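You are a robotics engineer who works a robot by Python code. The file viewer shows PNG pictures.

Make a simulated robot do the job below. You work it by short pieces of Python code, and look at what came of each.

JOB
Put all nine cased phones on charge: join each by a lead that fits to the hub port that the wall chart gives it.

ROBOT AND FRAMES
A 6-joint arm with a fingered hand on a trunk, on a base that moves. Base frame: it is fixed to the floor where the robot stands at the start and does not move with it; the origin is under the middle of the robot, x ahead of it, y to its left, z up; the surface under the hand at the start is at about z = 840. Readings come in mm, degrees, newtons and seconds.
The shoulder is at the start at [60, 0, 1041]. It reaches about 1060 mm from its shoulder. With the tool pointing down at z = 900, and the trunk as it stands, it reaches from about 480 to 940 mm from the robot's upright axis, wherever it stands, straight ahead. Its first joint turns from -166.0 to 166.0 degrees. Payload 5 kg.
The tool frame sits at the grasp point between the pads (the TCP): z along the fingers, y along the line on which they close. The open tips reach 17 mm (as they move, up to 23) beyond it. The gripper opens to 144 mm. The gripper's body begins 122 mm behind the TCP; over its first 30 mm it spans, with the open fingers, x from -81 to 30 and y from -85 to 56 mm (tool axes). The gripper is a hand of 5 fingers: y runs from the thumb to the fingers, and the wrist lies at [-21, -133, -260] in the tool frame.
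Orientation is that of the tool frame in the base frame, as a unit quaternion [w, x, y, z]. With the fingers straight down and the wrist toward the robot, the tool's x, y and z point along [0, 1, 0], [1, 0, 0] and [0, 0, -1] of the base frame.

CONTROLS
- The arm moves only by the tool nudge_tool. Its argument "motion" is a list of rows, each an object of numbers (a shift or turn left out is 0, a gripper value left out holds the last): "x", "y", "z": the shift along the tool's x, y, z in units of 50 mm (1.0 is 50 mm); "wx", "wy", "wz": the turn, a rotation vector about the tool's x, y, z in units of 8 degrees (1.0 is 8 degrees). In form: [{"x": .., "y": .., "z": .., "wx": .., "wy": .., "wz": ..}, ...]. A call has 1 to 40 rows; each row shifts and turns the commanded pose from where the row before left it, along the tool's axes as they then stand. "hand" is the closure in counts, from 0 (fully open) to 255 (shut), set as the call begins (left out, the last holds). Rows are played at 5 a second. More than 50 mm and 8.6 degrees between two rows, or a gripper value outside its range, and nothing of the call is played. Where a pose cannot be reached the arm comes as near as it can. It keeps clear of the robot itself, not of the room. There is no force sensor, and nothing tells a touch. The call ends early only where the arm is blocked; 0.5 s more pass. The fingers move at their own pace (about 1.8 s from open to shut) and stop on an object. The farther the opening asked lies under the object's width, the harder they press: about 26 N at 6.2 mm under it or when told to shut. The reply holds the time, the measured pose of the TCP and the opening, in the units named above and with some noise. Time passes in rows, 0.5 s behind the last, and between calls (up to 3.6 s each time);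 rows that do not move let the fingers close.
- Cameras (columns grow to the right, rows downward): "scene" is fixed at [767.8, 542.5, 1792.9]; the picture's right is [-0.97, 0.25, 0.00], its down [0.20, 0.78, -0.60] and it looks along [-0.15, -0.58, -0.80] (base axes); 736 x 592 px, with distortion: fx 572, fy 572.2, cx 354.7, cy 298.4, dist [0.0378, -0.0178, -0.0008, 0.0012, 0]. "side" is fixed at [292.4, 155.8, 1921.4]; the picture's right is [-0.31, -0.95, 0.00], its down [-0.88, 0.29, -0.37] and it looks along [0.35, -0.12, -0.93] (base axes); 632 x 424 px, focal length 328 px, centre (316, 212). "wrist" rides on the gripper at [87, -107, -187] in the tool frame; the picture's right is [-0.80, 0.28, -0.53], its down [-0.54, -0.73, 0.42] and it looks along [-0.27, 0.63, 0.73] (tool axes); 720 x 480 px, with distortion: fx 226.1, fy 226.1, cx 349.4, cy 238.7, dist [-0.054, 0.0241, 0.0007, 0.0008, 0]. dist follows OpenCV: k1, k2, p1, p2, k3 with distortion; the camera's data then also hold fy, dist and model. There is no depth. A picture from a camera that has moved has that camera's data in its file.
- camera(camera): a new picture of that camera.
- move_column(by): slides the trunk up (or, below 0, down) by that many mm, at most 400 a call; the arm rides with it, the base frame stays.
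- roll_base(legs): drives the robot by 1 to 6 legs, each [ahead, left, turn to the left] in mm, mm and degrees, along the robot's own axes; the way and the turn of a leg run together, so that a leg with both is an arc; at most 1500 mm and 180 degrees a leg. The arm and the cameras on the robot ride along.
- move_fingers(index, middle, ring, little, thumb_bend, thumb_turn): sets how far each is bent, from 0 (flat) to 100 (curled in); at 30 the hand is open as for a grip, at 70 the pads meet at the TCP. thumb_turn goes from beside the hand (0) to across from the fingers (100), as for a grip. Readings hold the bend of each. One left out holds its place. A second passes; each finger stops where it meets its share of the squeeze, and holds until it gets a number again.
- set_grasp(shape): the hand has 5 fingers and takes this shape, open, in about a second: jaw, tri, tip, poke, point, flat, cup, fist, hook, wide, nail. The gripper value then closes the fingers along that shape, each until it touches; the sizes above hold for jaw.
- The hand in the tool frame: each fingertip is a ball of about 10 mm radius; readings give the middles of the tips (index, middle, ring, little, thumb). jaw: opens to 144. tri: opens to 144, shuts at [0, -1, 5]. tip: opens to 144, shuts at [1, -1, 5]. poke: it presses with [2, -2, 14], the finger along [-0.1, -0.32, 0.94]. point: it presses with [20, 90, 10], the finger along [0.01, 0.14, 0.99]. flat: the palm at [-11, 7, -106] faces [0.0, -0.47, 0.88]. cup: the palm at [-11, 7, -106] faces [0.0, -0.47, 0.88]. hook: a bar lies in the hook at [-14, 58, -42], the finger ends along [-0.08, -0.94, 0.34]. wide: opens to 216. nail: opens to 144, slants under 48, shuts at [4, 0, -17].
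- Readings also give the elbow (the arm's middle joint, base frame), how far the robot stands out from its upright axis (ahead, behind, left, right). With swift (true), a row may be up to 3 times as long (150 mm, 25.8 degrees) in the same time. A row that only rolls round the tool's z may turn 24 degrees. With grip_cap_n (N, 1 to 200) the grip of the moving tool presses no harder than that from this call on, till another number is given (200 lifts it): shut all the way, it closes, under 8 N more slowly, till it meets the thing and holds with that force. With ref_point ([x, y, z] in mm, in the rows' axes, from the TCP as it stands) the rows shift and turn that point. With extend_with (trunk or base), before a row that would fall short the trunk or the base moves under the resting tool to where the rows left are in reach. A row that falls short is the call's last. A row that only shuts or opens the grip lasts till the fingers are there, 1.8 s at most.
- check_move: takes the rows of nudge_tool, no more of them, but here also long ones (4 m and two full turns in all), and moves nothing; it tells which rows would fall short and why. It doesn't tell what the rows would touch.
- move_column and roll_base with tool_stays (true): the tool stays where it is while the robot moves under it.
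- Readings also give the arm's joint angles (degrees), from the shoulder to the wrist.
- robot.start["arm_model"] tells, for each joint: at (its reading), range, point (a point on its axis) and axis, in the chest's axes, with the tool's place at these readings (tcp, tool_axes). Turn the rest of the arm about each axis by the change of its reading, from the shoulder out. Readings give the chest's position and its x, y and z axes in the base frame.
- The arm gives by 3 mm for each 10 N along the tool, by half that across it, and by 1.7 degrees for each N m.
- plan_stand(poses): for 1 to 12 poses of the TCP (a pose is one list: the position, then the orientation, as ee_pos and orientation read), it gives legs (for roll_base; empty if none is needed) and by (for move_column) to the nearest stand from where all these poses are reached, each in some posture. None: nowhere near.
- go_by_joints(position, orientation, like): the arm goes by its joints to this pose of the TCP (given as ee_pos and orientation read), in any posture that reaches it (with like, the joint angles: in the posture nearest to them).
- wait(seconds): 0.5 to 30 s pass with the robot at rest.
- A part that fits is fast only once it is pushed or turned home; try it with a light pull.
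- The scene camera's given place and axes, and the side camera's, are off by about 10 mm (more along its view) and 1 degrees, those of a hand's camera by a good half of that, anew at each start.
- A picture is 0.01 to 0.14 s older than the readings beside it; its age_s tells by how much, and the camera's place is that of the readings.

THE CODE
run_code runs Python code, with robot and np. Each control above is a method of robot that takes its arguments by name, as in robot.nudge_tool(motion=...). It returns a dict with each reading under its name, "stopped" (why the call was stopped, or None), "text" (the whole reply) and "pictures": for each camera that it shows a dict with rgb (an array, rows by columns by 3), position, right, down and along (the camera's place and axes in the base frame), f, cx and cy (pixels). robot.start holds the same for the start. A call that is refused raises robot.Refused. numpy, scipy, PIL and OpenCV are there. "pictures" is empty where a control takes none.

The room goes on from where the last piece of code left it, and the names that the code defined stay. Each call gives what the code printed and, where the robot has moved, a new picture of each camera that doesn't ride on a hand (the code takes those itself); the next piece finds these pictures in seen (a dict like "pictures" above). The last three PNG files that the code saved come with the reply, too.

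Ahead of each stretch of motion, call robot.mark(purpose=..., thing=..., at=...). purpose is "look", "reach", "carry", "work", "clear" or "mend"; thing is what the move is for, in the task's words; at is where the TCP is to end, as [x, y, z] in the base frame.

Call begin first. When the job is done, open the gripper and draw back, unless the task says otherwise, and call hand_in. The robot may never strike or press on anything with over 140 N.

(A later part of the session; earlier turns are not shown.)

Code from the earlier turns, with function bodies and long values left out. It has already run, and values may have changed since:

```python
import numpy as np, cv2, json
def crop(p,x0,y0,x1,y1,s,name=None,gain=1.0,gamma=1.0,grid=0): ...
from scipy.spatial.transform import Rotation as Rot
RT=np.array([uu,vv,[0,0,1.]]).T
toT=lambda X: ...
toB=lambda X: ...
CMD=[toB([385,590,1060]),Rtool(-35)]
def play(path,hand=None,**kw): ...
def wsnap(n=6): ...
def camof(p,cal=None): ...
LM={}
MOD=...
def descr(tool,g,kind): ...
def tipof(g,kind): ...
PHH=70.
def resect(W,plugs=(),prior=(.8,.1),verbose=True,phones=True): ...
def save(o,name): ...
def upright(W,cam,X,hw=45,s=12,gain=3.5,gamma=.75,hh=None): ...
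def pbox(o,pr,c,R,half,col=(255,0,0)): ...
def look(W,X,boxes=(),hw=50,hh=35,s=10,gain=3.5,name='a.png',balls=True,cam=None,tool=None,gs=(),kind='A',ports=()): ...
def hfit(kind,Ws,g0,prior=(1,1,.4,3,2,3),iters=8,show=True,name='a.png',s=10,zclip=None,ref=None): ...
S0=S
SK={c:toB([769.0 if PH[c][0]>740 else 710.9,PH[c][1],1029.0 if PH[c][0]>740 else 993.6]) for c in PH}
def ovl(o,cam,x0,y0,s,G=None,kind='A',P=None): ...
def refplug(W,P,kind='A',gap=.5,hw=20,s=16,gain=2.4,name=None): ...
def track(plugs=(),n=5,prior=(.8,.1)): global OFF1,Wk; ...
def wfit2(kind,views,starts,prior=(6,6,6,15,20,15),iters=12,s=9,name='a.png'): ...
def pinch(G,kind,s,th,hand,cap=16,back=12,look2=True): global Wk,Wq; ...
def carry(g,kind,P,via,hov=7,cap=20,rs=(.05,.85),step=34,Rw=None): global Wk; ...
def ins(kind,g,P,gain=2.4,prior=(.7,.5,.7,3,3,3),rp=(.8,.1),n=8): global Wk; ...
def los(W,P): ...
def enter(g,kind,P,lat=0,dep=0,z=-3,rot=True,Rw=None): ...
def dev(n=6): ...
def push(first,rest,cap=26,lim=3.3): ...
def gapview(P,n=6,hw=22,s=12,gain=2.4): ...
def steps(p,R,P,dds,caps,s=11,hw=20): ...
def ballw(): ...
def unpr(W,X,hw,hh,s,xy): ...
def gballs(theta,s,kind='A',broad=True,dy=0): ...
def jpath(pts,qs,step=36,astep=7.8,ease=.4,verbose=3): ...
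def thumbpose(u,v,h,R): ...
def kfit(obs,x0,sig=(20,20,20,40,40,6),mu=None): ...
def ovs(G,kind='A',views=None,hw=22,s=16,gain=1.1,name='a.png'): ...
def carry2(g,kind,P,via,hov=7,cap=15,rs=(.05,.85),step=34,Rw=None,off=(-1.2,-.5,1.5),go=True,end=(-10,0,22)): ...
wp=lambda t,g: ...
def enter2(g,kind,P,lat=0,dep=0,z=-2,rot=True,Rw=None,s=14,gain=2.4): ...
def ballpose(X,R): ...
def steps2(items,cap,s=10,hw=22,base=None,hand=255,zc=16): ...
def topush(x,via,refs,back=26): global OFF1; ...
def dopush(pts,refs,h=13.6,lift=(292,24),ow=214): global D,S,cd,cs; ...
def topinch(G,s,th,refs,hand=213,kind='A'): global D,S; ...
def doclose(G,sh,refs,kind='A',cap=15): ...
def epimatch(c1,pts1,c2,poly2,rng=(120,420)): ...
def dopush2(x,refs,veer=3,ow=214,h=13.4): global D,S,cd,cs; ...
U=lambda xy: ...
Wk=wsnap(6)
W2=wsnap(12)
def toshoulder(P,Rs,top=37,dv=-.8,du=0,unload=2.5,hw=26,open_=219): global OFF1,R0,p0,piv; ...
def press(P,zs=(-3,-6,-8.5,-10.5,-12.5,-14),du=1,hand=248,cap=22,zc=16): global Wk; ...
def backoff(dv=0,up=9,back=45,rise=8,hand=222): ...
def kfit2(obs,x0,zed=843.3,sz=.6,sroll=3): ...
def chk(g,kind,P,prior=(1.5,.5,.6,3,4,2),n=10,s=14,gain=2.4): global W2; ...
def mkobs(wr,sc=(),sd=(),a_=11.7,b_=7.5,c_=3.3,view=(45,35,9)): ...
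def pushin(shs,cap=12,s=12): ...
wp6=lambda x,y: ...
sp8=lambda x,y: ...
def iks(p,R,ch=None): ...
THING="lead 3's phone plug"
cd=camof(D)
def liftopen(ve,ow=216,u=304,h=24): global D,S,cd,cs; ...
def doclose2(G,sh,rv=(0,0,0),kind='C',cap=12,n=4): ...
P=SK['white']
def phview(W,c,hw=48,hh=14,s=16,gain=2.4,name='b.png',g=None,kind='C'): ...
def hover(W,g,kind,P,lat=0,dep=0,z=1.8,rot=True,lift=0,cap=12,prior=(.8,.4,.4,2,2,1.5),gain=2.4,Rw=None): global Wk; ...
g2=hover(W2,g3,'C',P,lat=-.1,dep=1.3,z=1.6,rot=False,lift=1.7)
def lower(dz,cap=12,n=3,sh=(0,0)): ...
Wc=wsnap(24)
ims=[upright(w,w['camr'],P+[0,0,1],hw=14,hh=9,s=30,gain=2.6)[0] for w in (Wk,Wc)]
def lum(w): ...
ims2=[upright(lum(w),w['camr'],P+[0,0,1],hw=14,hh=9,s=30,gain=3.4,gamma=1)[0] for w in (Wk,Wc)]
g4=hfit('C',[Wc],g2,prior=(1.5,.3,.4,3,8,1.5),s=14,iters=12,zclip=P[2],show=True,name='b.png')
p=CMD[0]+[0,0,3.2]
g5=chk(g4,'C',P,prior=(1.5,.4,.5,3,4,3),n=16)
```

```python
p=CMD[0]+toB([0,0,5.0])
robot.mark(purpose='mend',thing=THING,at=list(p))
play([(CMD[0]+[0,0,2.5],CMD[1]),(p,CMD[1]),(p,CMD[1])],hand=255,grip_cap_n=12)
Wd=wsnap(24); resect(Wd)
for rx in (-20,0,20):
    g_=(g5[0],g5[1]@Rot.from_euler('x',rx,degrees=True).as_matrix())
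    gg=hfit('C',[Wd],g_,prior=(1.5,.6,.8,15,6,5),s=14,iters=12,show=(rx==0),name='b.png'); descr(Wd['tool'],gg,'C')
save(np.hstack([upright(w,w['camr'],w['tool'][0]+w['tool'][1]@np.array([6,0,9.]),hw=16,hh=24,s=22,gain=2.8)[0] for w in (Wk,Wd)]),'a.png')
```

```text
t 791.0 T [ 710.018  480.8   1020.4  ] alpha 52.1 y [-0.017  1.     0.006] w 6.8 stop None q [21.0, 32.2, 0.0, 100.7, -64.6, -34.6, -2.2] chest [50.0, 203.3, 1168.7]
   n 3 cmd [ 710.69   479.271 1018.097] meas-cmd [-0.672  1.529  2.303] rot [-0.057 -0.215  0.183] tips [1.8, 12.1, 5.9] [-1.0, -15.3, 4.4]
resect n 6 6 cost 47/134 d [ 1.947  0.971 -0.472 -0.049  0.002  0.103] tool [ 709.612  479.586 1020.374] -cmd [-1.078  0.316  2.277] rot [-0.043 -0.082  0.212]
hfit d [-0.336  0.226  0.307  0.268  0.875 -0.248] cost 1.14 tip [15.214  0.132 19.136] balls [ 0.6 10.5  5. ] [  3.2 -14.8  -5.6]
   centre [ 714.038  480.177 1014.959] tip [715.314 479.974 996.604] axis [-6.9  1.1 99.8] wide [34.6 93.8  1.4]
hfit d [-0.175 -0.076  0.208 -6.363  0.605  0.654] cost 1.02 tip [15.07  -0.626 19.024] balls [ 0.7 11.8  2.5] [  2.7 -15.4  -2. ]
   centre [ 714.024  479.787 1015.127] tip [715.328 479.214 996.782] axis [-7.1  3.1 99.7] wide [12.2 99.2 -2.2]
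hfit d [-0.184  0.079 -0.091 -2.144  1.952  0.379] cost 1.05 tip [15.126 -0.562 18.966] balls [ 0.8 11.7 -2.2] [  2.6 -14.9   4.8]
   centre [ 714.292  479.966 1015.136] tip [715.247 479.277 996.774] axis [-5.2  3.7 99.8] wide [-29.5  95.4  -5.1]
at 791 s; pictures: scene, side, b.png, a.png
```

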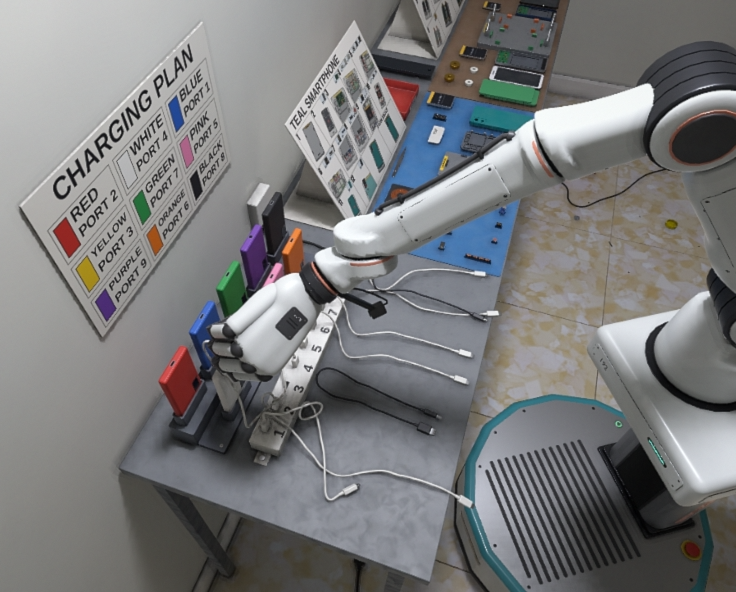

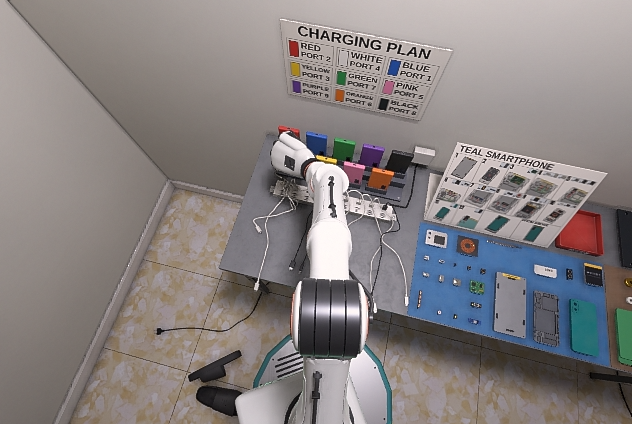

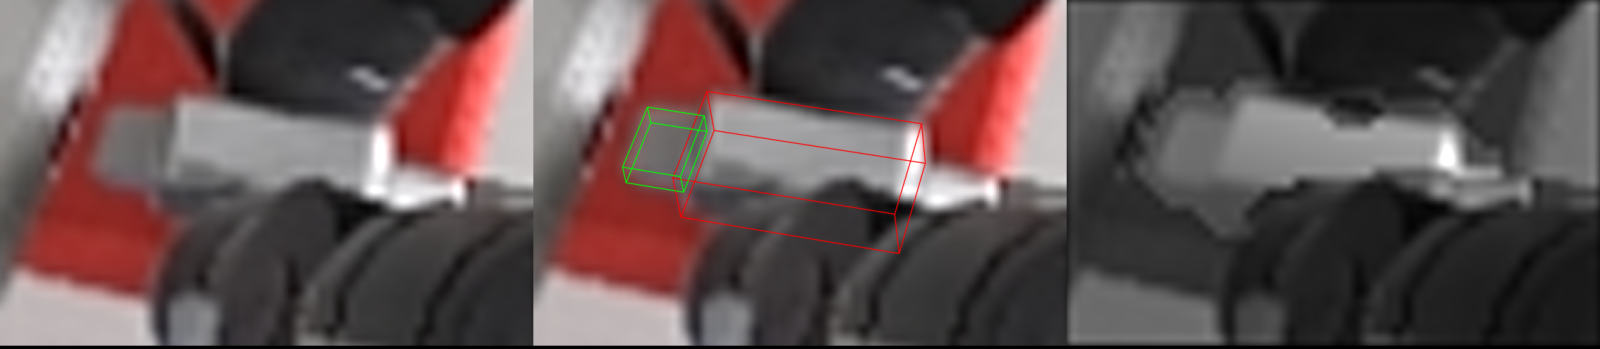

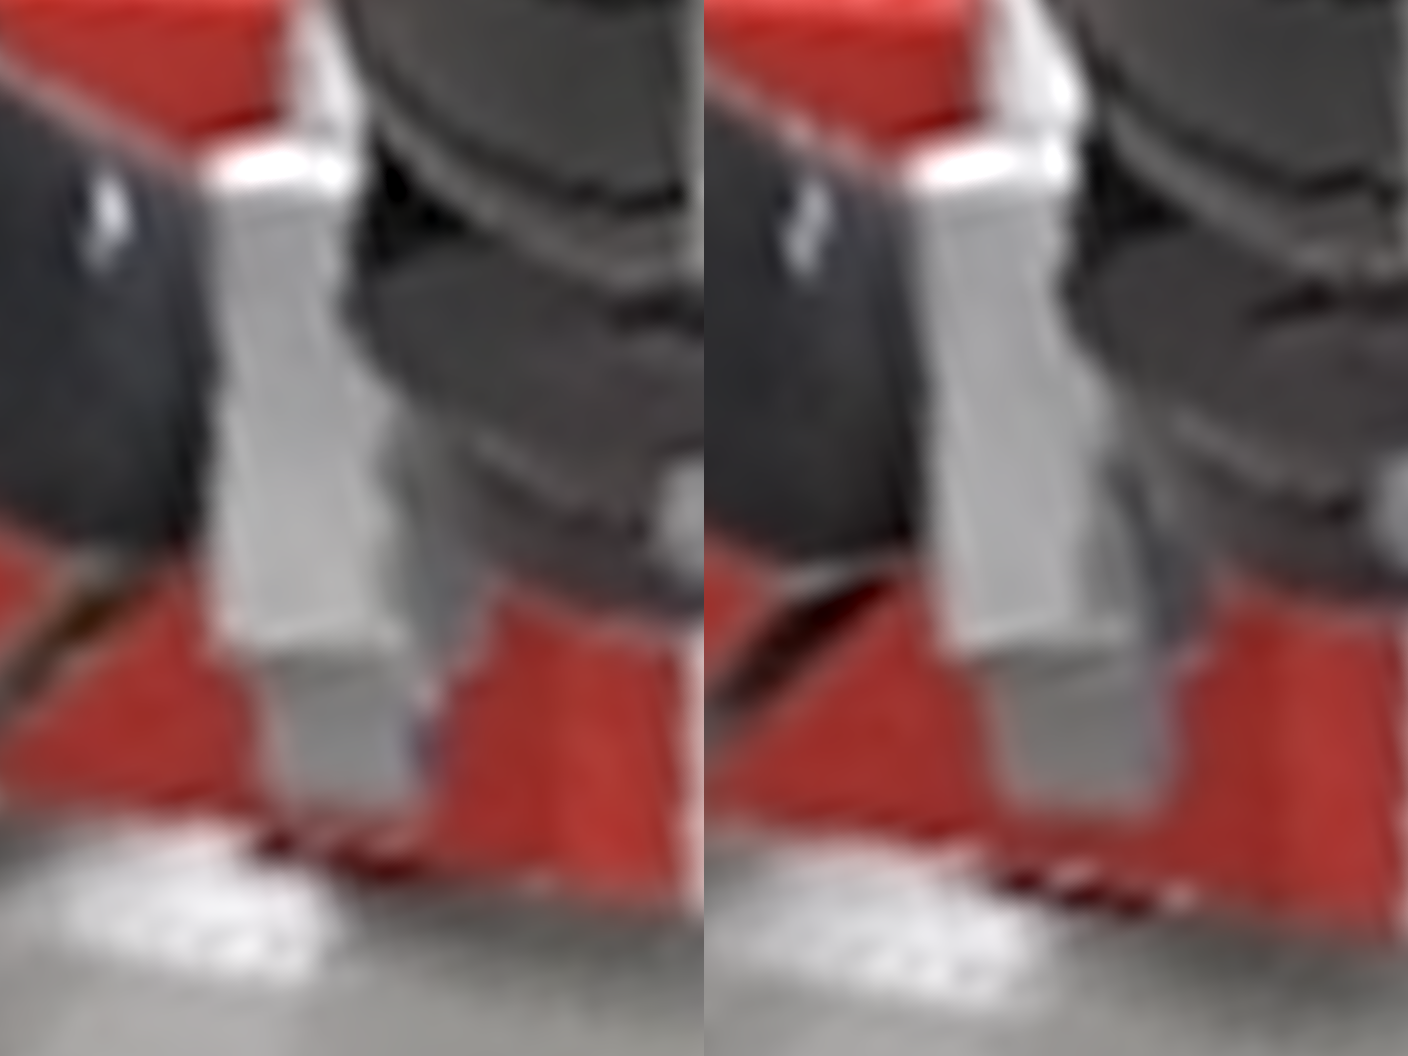

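```python
c=[(k,v.get('read',{}).get('t') if isinstance(v.get('read'),dict) else None) for k,v in list(globals().items()) if isinstance(v,dict) and v.get('cam')=='scene']
print(c)
print(PHH, {k:(toT(L['X']).round(1),len(L['obs'])) for k,L in LM.items()})
print([o[3] for o in Wd['O']])
```

```text
[('S0', None), ('S3', None), ('S2', None), ('S4', None), ('S5', None), ('S6', None), ('S7', None), ('S8', None), ('S9', None), ('S10', None), ('S11', None), ('S12', None), ('S13', None), ('S25', None), ('S25b', None), ('S26', None), ('S', None), ('S31', None), ('S35', None), ('S36', None), ('S37', None), ('S49', None), ('S52', None), ('S53', None), ('S56', None), ('S57', None), ('S69', None), ('S77', None), ('S80', None), ('Sp', None), ('Sk', None), ('S_a', None), ('S_b', None), ('Sk2', None), ('S1', None)]
70.0 {'c0_0': (array([ 853.3,  503.2, 1327.2]), 3), 'c0_1': (array([ 853.2,  502.6, 1271.4]), 4), 'c0_2': (array([ 853.2,  501.7, 1200.2]), 5), 'c0_3': (array([ 853.3,  500.8, 1130.6]), 4), 'c1_0': (array([ 853.2,  442. , 1327.3]), 3), 'c1_1': (array([ 853.1,  441.3, 1271.5]), 3), 'c1_2': (array([ 853.1,  440.2, 1200.3]), 4), 'c1_3': (array([ 853.2,  439.2, 1130.8]), 4), 'c2_0': (array([ 853. ,  380.9, 1327.6]), 4), 'c2_1': (array([ 852.9,  380.1, 1271.7]), 3), 'c2_2': (array([ 853. ,  378.9, 1200.5]), 3), 'c2_3': (array([ 853. ,  377.8, 1131. ]), 3), 'c3_0': (array([ 852.9,  319.7, 1327.8]), 3), 'c3_1': (array([ 852.8,  318.7, 1271.9]), 3), 'c3_2': (array([ 852.9,  317.5, 1200.7]), 3), 'c3_3': (array([ 852.9,  316.3, 1131.1]), 3), 'c4_0': (array([ 852.7,  258.5, 1328. ]), 3), 'c4_1': (array([ 852.7,  257.5, 1272.1]), 3), 'c4_2': (array([ 852.8,  256. , 1200.6]), 2), 'c4_3': (array([ 852.9,  254.7, 1131.2]), 2), 'c5_0': (array([ 852.6,  197.2, 1328.1]), 3), 'c5_1': (array([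 852.5,  196.2, 1272.2]), 2), 'c5_2': (array([ 852.6,  194.7, 1200.9]), 2), 'c5_3': (array([ 852.6,  193.4, 1131.6]), 2), 'h1': (array([635.5, 517. , 871.2]), 4), 'd1': (array([613.8, 516.6, 871.2]), 5), 'h2': (array([635.4, 472.1, 871.2]), 4), 'd2': (array([613.4, 472.3, 871.1]), 5), 'h3': (array([635.2, 427. , 871.4]), 5), 'd3': (array([613.3, 426.8, 871.3]), 5), 'h4': (array([635.2, 382. , 871.3]), 4), 'd4': (array([613.4, 381.7, 871.2]), 4), 'h5': (array([635.2, 337. , 871.2]), 4), 'd5': (array([613.3, 336.7, 871.2]), 4), 'h6': (array([635.3, 291.7, 871.2]), 4), 'd6': (array([613.4, 291.6, 871.2]), 4), 'h7': (array([635.1, 246.9, 871.3]), 3), 'd7': (array([613.2, 246.8, 871.3]), 3), 'h8': (array([634.7, 201.9, 871.3]), 3), 'd8': (array([612.9, 201.5, 871.3]), 3), 'h9': (array([634.7, 156.9, 871.3]), 3), 'd9': (array([612.9, 156.7, 871.3]), 3), 'f0_0': (array([ 378.1, 1293.6,   -0. ]), 2), 'f0_1': (array([ 377.9, 1144. ,   -0. ]), 2), 'f0_2': (array([ 380., 1000.,    0.]), 1), 'f0_3': (array([380., 850.,   0.]), 1), 'f1_0': (array([ 231.4, 1293.1,    0. ]), 3), 'f1_1': (array([ 231.2, 1144.5,    0. ]), 3), 'f1_2': (array([ 230., 1000.,    0.]), 1), 'f1_3': (array([230., 850.,   0.]), 1), 'f2_0': (array([  80.9, 1293.2,    0. ]), 4), 'f2_1': (array([  81. , 1143.2,    0. ]), 2), 'f2_2': (array([ 81. , 993.9,   0. ]), 2), 'f2_3': (array([ 81.1, 843.9,   0. ]), 2), 'f3_0': (array([ -68.7, 1292.1,   -0. ]), 4), 'f3_1': (array([ -68., 1142.,    0.]), 2), 'f3_2': (array([-69.2, 993.2,  -0. ]), 2), 'f3_3': (array([-69. , 843.9,   0. ]), 3), 'f4_0': (array([-218.1, 1291.8,    0. ]), 4), 'f4_1': (array([-218.2, 1142.5,    0. ]), 4), 'f4_2': (array([-218. ,  992.7,    0. ]), 4), 'f4_3': (array([-221.3,  844. ,    0. ]), 3), 'f5_0': (array([-367.8, 1291.2,   -0. ]), 3), 'f5_1':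 (array([-367.6, 1141.9,   -0. ]), 3), 'f5_2': (array([-367.4,  992.1,   -0. ]), 3), 'f5_3': (array([-367.5,  842.7,   -0. ]), 3)}
['c0_2', 'c1_2', 'c1_3', 'd2', 'h3', 'd3']
at 791 s; pictures: none, as the robot has not moved
```

```python
def skview(V,c,h=14,k=16,kind='C',gain=1.0):
    cm=camof(V); uv=np.ravel(cm.proj(SK[c])); x0,y0=int(uv[0])-h,int(uv[1])-h
    o=crop(V,x0,y0,x0+2*h,y0+2*h,k,gain=gain,grid=0); o2=o.copy()
    pr=lambda Q:(cm.proj(np.atleast_2d(Q))-[x0,y0]+.5)*k-.5
    m=MOD[kind]; pbox(o2,pr,SK[c],RT,np.array([m[6],m[5],0]),(0,255,255)); pbox(o2,pr,SK[c],RT,np.array([7.6,35,0]),(0,255,0))
    return np.vstack([o,o2])
save(np.hstack([skview(S0,c) for c in ['white','yellow','pink','orange']]),'a.png')
save(np.hstack([skview(S0,c,h=12) for c in ['red','blue','green','purple','black']]),'b.png')
print(toT(camof(S0).pos),toT(cd.pos))
```

```text
[ 365.223  866.334 1795.897] [ 164.8    284.868 1922.037]
at 791 s; pictures: a.png, b.png
```

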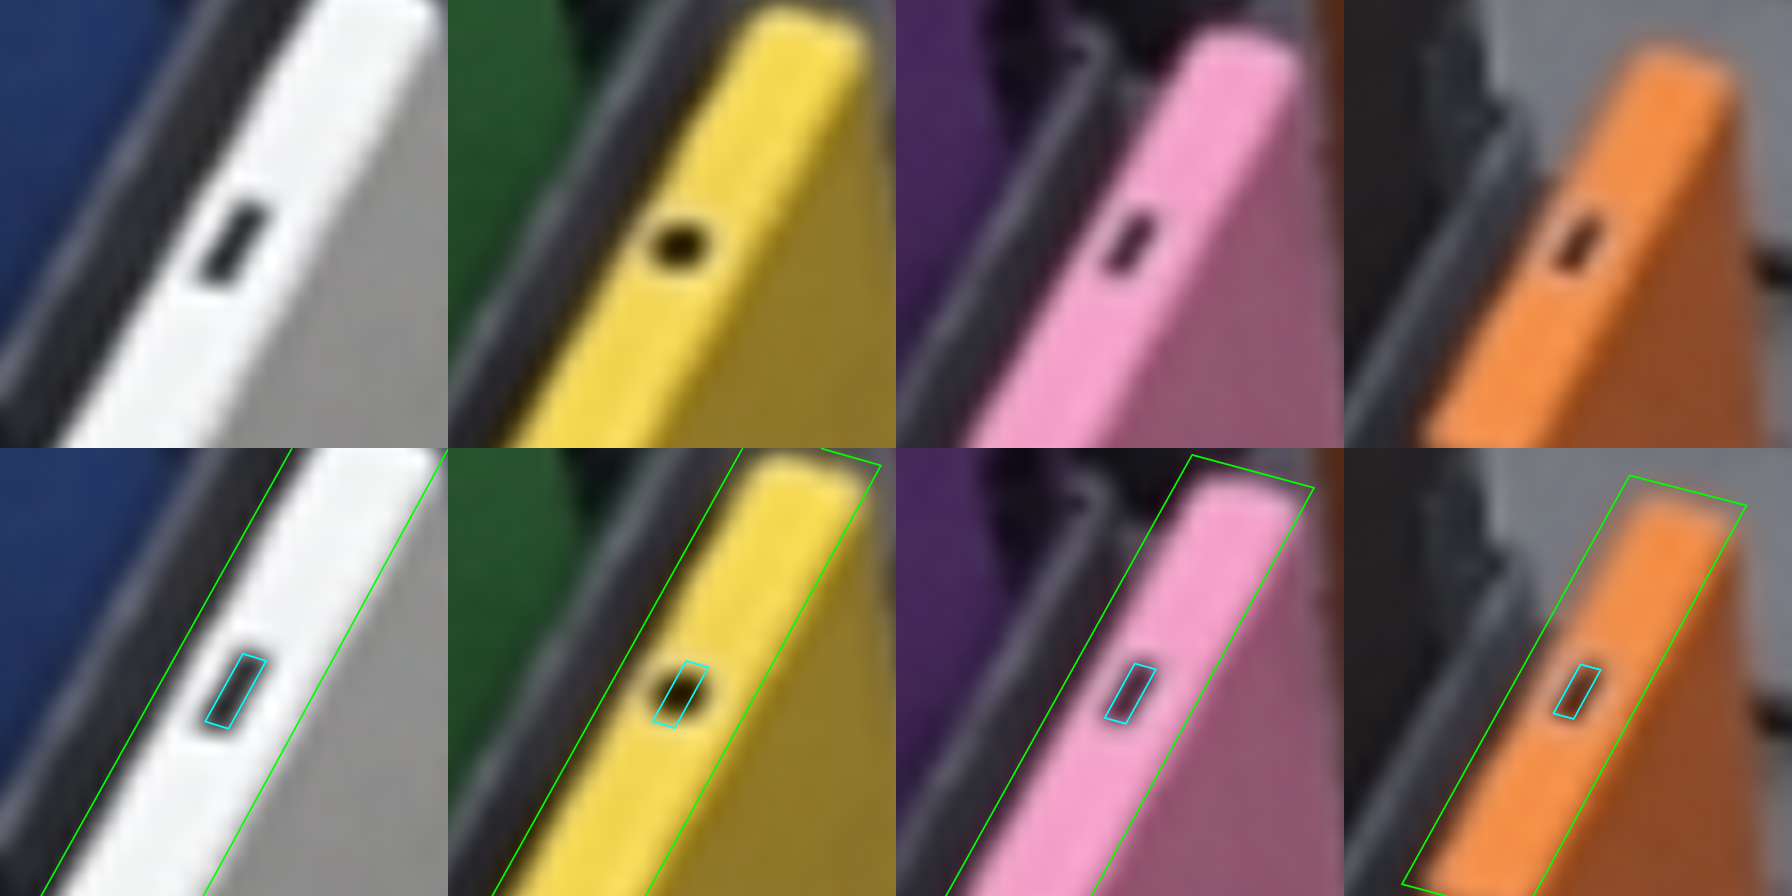

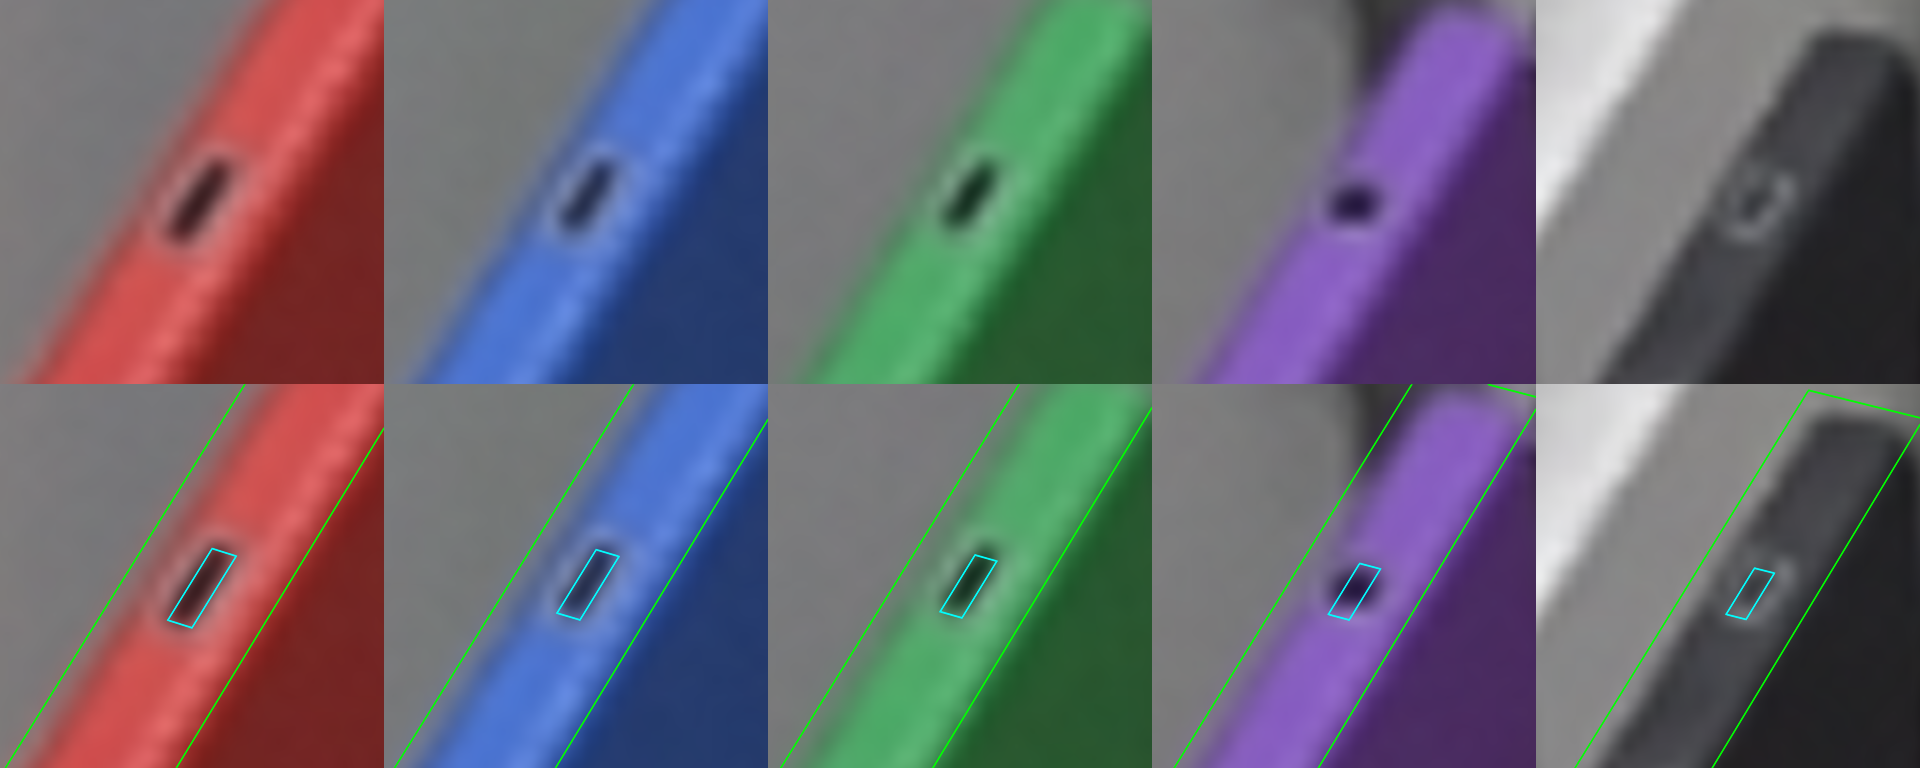

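```python
g6=hfit('C',[Wd],g2,prior=(1.5,.5,.4,3,.5,8),s=14,iters=14,show=True,name='b.png'); descr(Wd['tool'],g6,'C')
t6=toT(Wd['tool'][0]+Wd['tool'][1]@tipof(g6,'C')-P); print(t6)
g7=hfit('C',[Wd],g2,prior=(1.5,.5,.4,3,8,.5),s=14,iters=14,show=True,name='c.png'); descr(Wd['tool'],g7,'C')
print(toT(Wd['tool'][0]+Wd['tool'][1]@tipof(g7,'C')-P))
look(Wd,P+[0,0,12],hw=18,hh=24,s=20,gain=2.6,gs=[g6,g7],tool=Wd['tool'],cam=Wd['camr'],ports=[P],name='a.png',kind='C',balls=False)
```

```text
hfit d [ 0.285 -0.431 -0.186 -0.417 -0.043  4.577] cost 1.19 tip [16.192 -1.704 17.453] balls [ 1.2 12.1  1.1] [  1.9 -15.4   0.1]
   centre [ 714.009  479.614 1015.187] tip [713.42  478.101 996.859] axis [ 3.2  8.2 99.6] wide [-0.3 99.7 -8.2]
[2.52  0.285 3.259]
hfit d [ 0.226 -0.345 -0.183 -0.316 -7.011  0.076] cost 1.14 tip [14.859 -0.204 19.267] balls [ 0.4 12.1  1. ] [  3.2 -15.3  -0.2]
   centre [ 714.003  479.699 1015.128] tip [715.642 479.641 996.801] axis [-8.9  0.3 99.6] wide [ -0.2 100.   -0.3]
[4.742 1.825 3.201]
at 791 s; pictures: b.png, c.png, a.png
```

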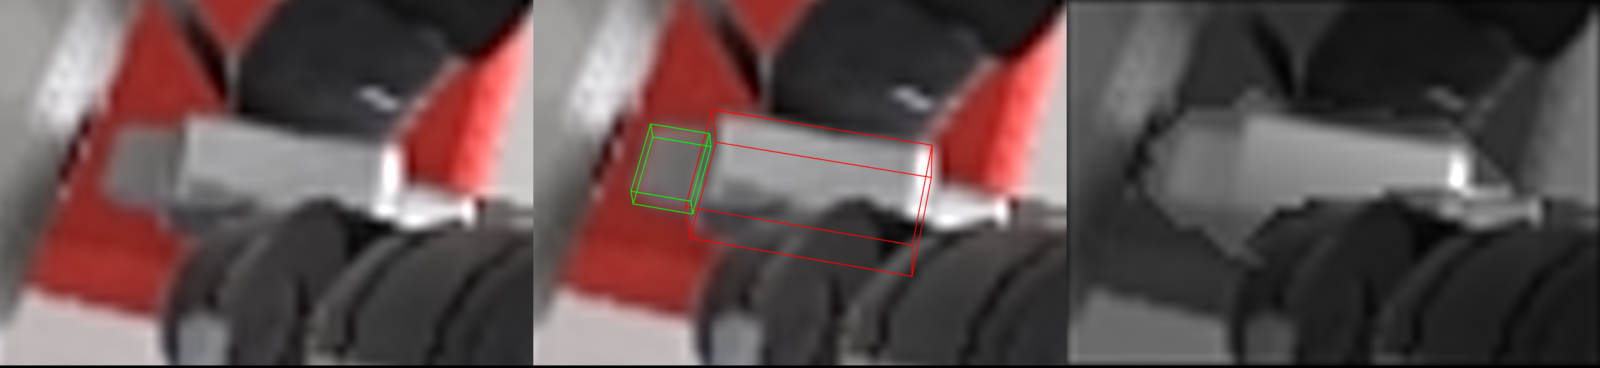

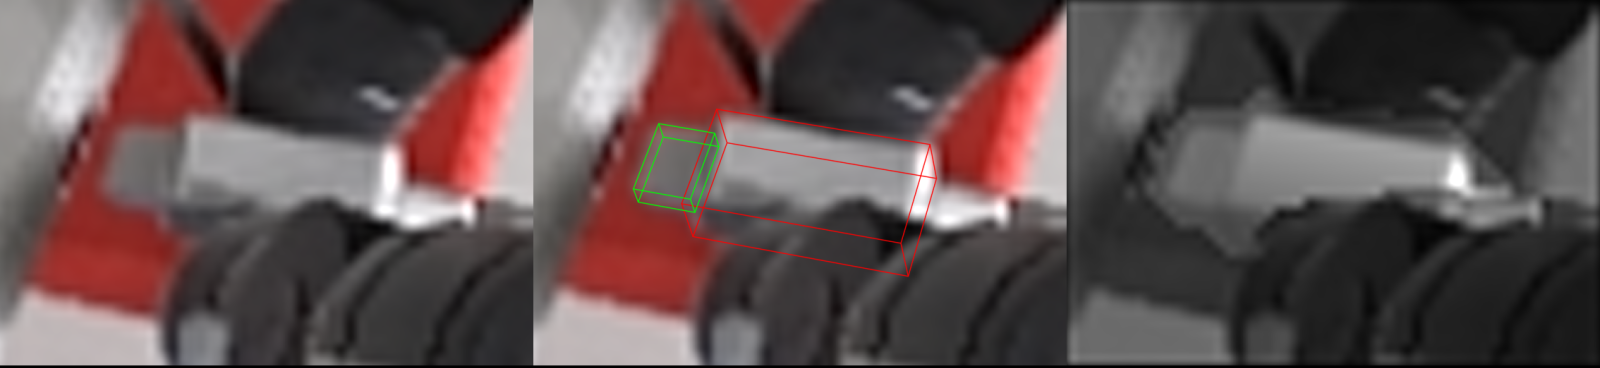

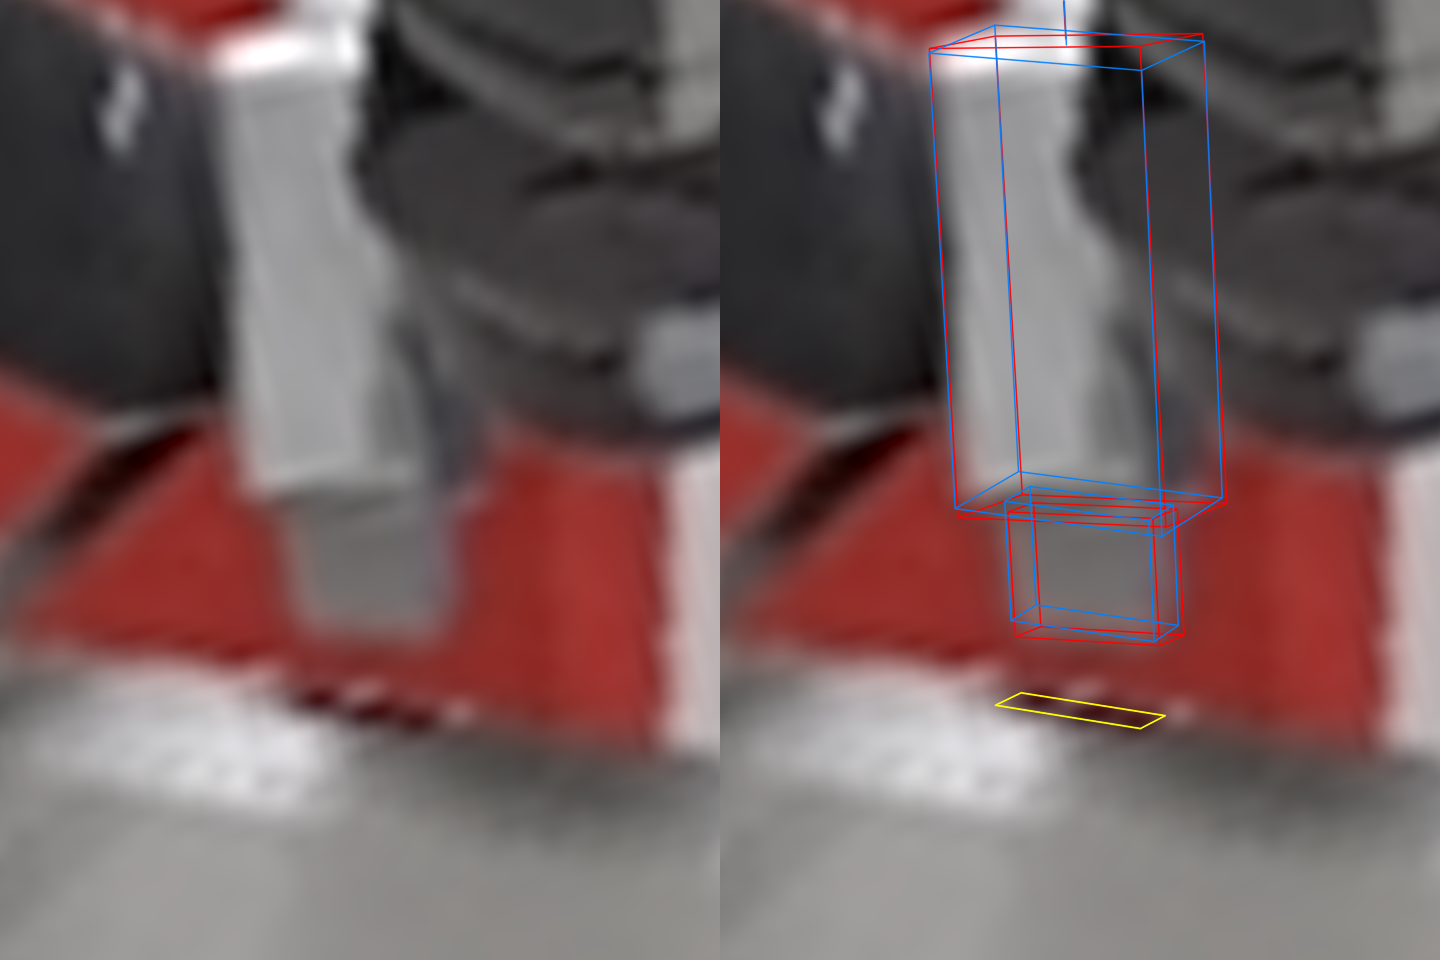

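```python
g2=hover(Wd,g6,'C',P,lat=-.2,dep=2.3,z=1.6,rot=True,prior=(.6,.3,.3,1,.5,1.2))
```

```text
rows 2 jstep 10 smin 0.23 [ 23.  34. 102. -54. -41.  -8.] [ 23.  34. 102. -54. -41.  -8.] cam z 1047
t 791.7 T [ 709.114  479.62  1019.1  ] alpha 53.6 y [-0.014  0.996  0.089] w 6.8 stop None q [22.4, 33.1, 0.0, 102.5, -55.2, -41.0, -6.7] chest [50.0, 203.2, 1168.7]
   n 2 cmd [ 709.322  478.365 1016.347] meas-cmd [-0.208  1.255  2.753] rot [0.007 0.343 0.004] tips [1.8, 12.1, 5.9] [-1.0, -15.3, 4.4]
resect n 6 6 cost 45/126 d [-0.677 -0.023 -0.523  0.057 -0.136  0.082] tool [ 708.453  478.906 1018.859] -cmd [-0.869  0.541  2.512] rot [-0.01   0.399  0.133]
hfit d [-0.031  0.079  0.026 -0.083 -0.001 -0.044] cost 1.26 tip [16.238 -1.613 17.457] balls [ 1.2 12.   1.1] [  1.9 -15.5   0.1]
   centre [ 712.944  479.424 1013.764] tip [712.785 479.45  995.365] axis [  0.9  -0.1 100. ] wide [  0.3 100.    0.1]
   tip-target [1.88 1.63 1.77] lat -0.50 dep 2.44 w 6.8
at 792 s; pictures: scene, side, a.png
```

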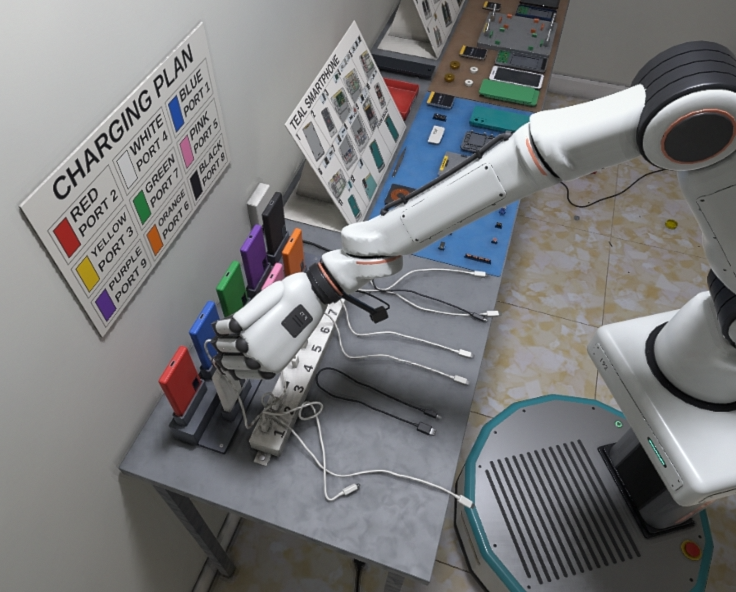

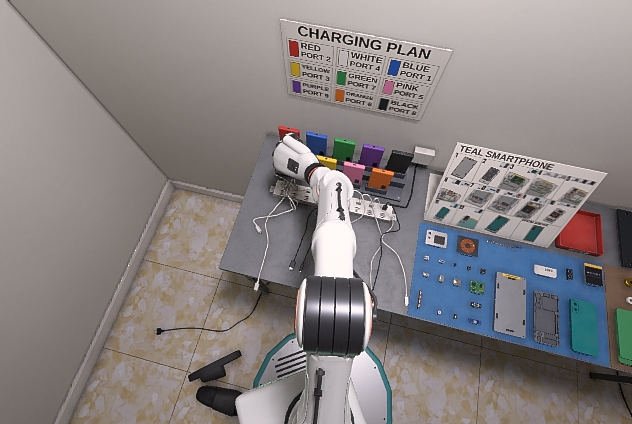

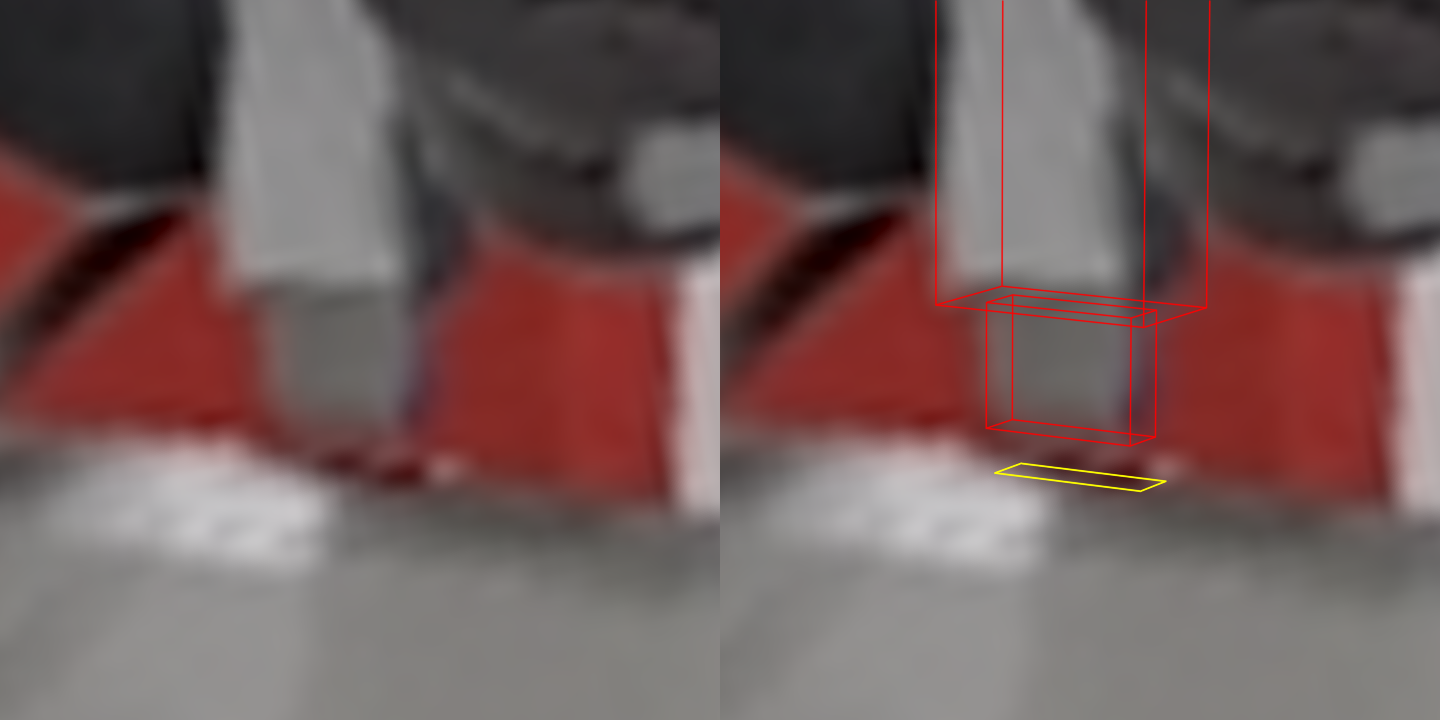

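```python
lower(5.2,sh=(.2,-.05),n=4); g3=chk(g2,'C',P,prior=(1.5,.4,.5,2,3,3))
```

```text
rows 5 jstep 1 smin 0.23 [ 23.  34. 102. -54. -41.  -8.] [ 23.  34. 102. -54. -41.  -8.] cam z 1042
t 792.7 T [ 710.023  479.136 1014.4  ] alpha 53.8 y [-0.017  0.996  0.089] w 6.8 stop None q [22.4, 33.6, 0.0, 102.4, -54.6, -41.2, -7.4] chest [49.8, 203.3, 1168.7]
   n 5 cmd [ 709.522  478.315 1011.147] meas-cmd [0.501 0.821 3.253] rot [-0.015  0.059  0.188] tips [1.8, 12.1, 5.9] [-1.0, -15.3, 4.4]
resect n 6 5 cost 25/115 d [ 1.091  1.282  1.243  0.051 -0.048 -0.009] tool [ 709.086  478.792 1015.085] -cmd [-0.436  0.477  3.938] rot [0.005 0.261 0.215]
hfit d [ 0.71  -0.013 -0.042 -0.37  -1.355 -0.001] cost 1.31 tip [15.38  -1.574 17.422] balls [ 0.5 12.   1.2] [  1.2 -15.5   0. ]
   centre [ 713.636  479.304 1010.711] tip [713.956 479.334 992.314] axis [ -1.7  -0.2 100. ] wide [  0.8 100.    0.2]
tip-P [ 3.056  1.517 -1.286] w 6.8
at 793 s; pictures: scene, side, a.png
```

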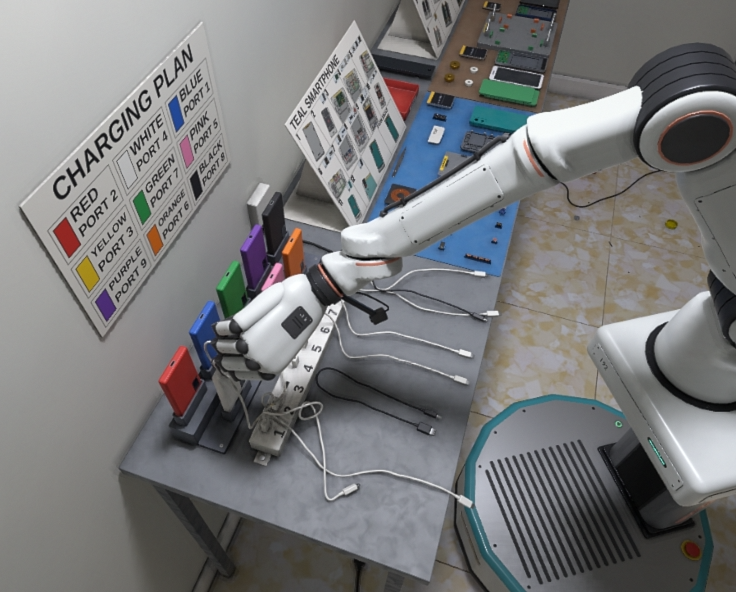

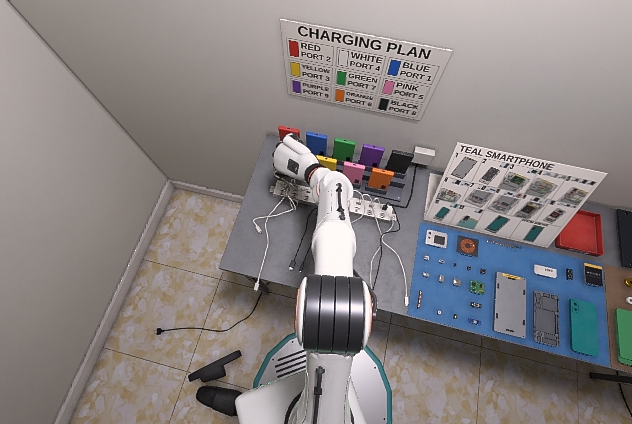

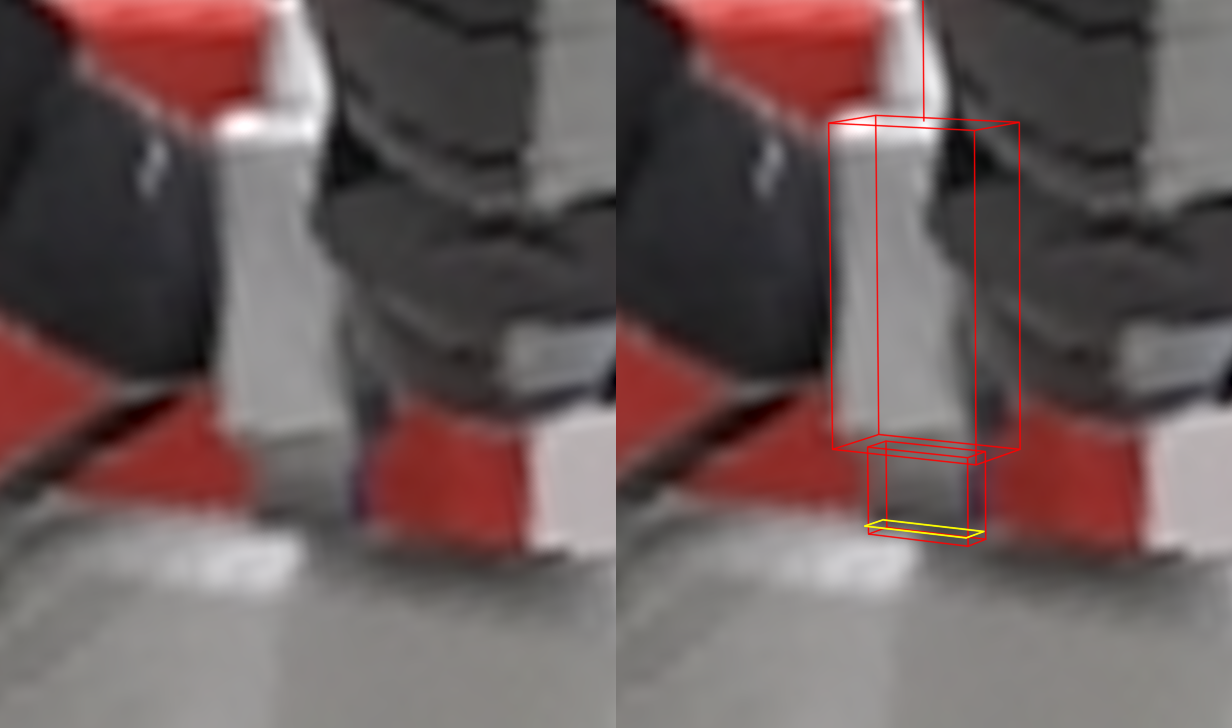

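```python
p0,R0=CMD[0].copy(),CMD[1].copy(); piv=P.copy()
pushin([(-.3,-.5,-.5),(-.5,-.7,-1.7),(-.6,-.7,-2.8)],s=14)
g4=chk(g3,'C',P,prior=(1.5,.4,.5,2,3,3))
```

```text
t 793.6 z 1013.5 lag [-0.3  0.8  5.1] w 6.8 [1.8, 12.1, 5.9] [-2.4, -15.5, 3.7]
resect n 6 5 cost 24/104 d [ 1.332 -0.973 -0.045  0.03  -0.115  0.082] tool [ 708.659  478.377 1013.442] -cmd [-0.263  0.762  5.094] rot [0.024 0.042 0.315]
hfit d [ 0.62   0.119 -0.104 -0.232  0.448  1.631] cost 1.52 tip [14.886 -1.92  16.98 ] balls [ 0.2 11.9  1.3] [  1.7 -16.   -0.2]
   centre [ 713.316  479.015 1009.708] tip [713.558 478.529 991.316] axis [ -1.3   2.6 100. ] wide [  1.  100.   -2.6]
tip-P [ 2.658  0.713 -2.284] w 6.8
at 794 s; pictures: scene, side, a.png
```

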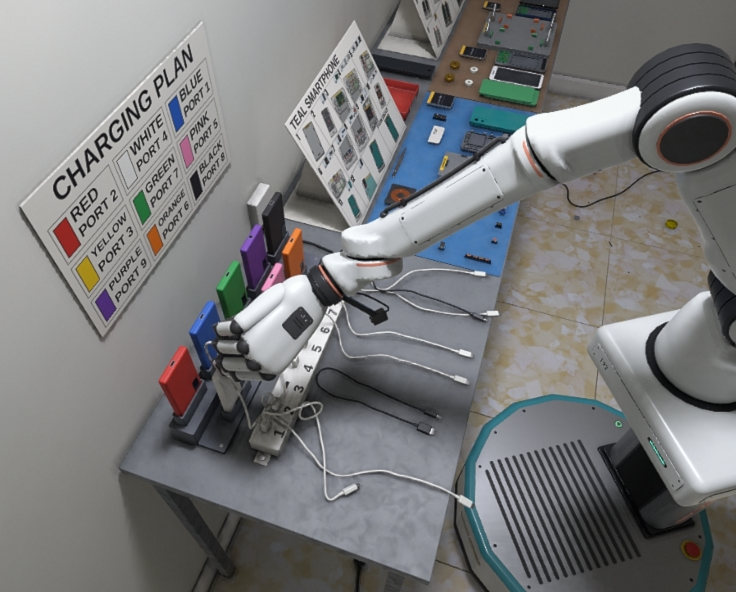

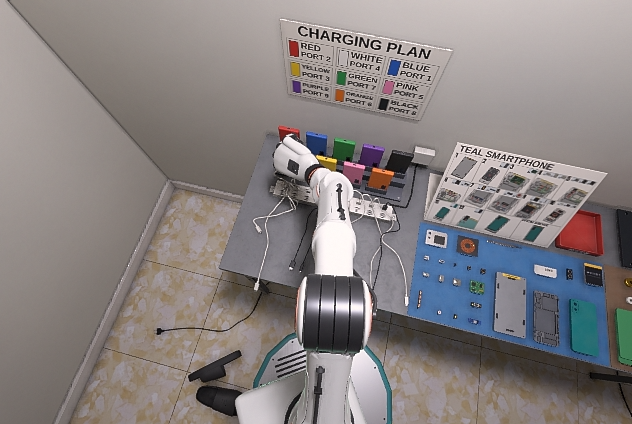

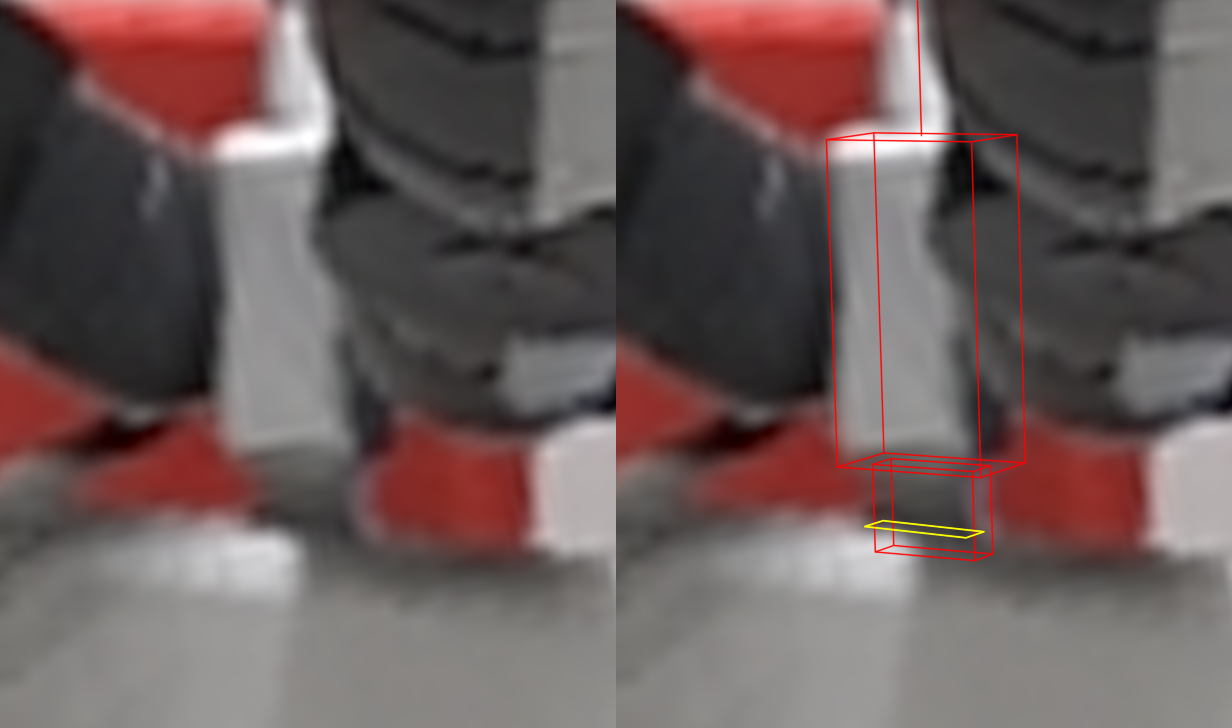

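```python
pushin([(-.6,-1.3,-3.2),(-.6,-1.5,-4.3),(-.6,-1.5,-5.4)],s=14)
g5=chk(g4,'C',P,prior=(1.5,.4,.5,2,3,3))
```

```text
t 794.5 z 1012.4 lag [-0.5  1.5  6.6] w 6.8 [2.2, 12.7, 6.0] [-1.9, -13.1, 3.8]
resect n 6 5 cost 26/106 d [ 1.496 -0.011 -0.675  0.02  -0.114  0.067] tool [ 708.466  478.338 1012.367] -cmd [-0.456  1.523  6.62 ] rot [ 0.076 -0.026  0.309]
hfit d [ 0.425  0.209 -0.145  0.085  1.574  0.173] cost 1.10 tip [14.772 -1.708 16.449] balls [-0.5 12.3  1.6] [  1.  -13.8   0.2]
   centre [ 713.268  479.198 1009.061] tip [713.026 478.679 990.67 ] axis [  1.3   2.8 100. ] wide [  0.9 100.   -2.8]
tip-P [ 2.126  0.862 -2.93 ] w 6.8
at 795 s; pictures: scene, side, a.png
```

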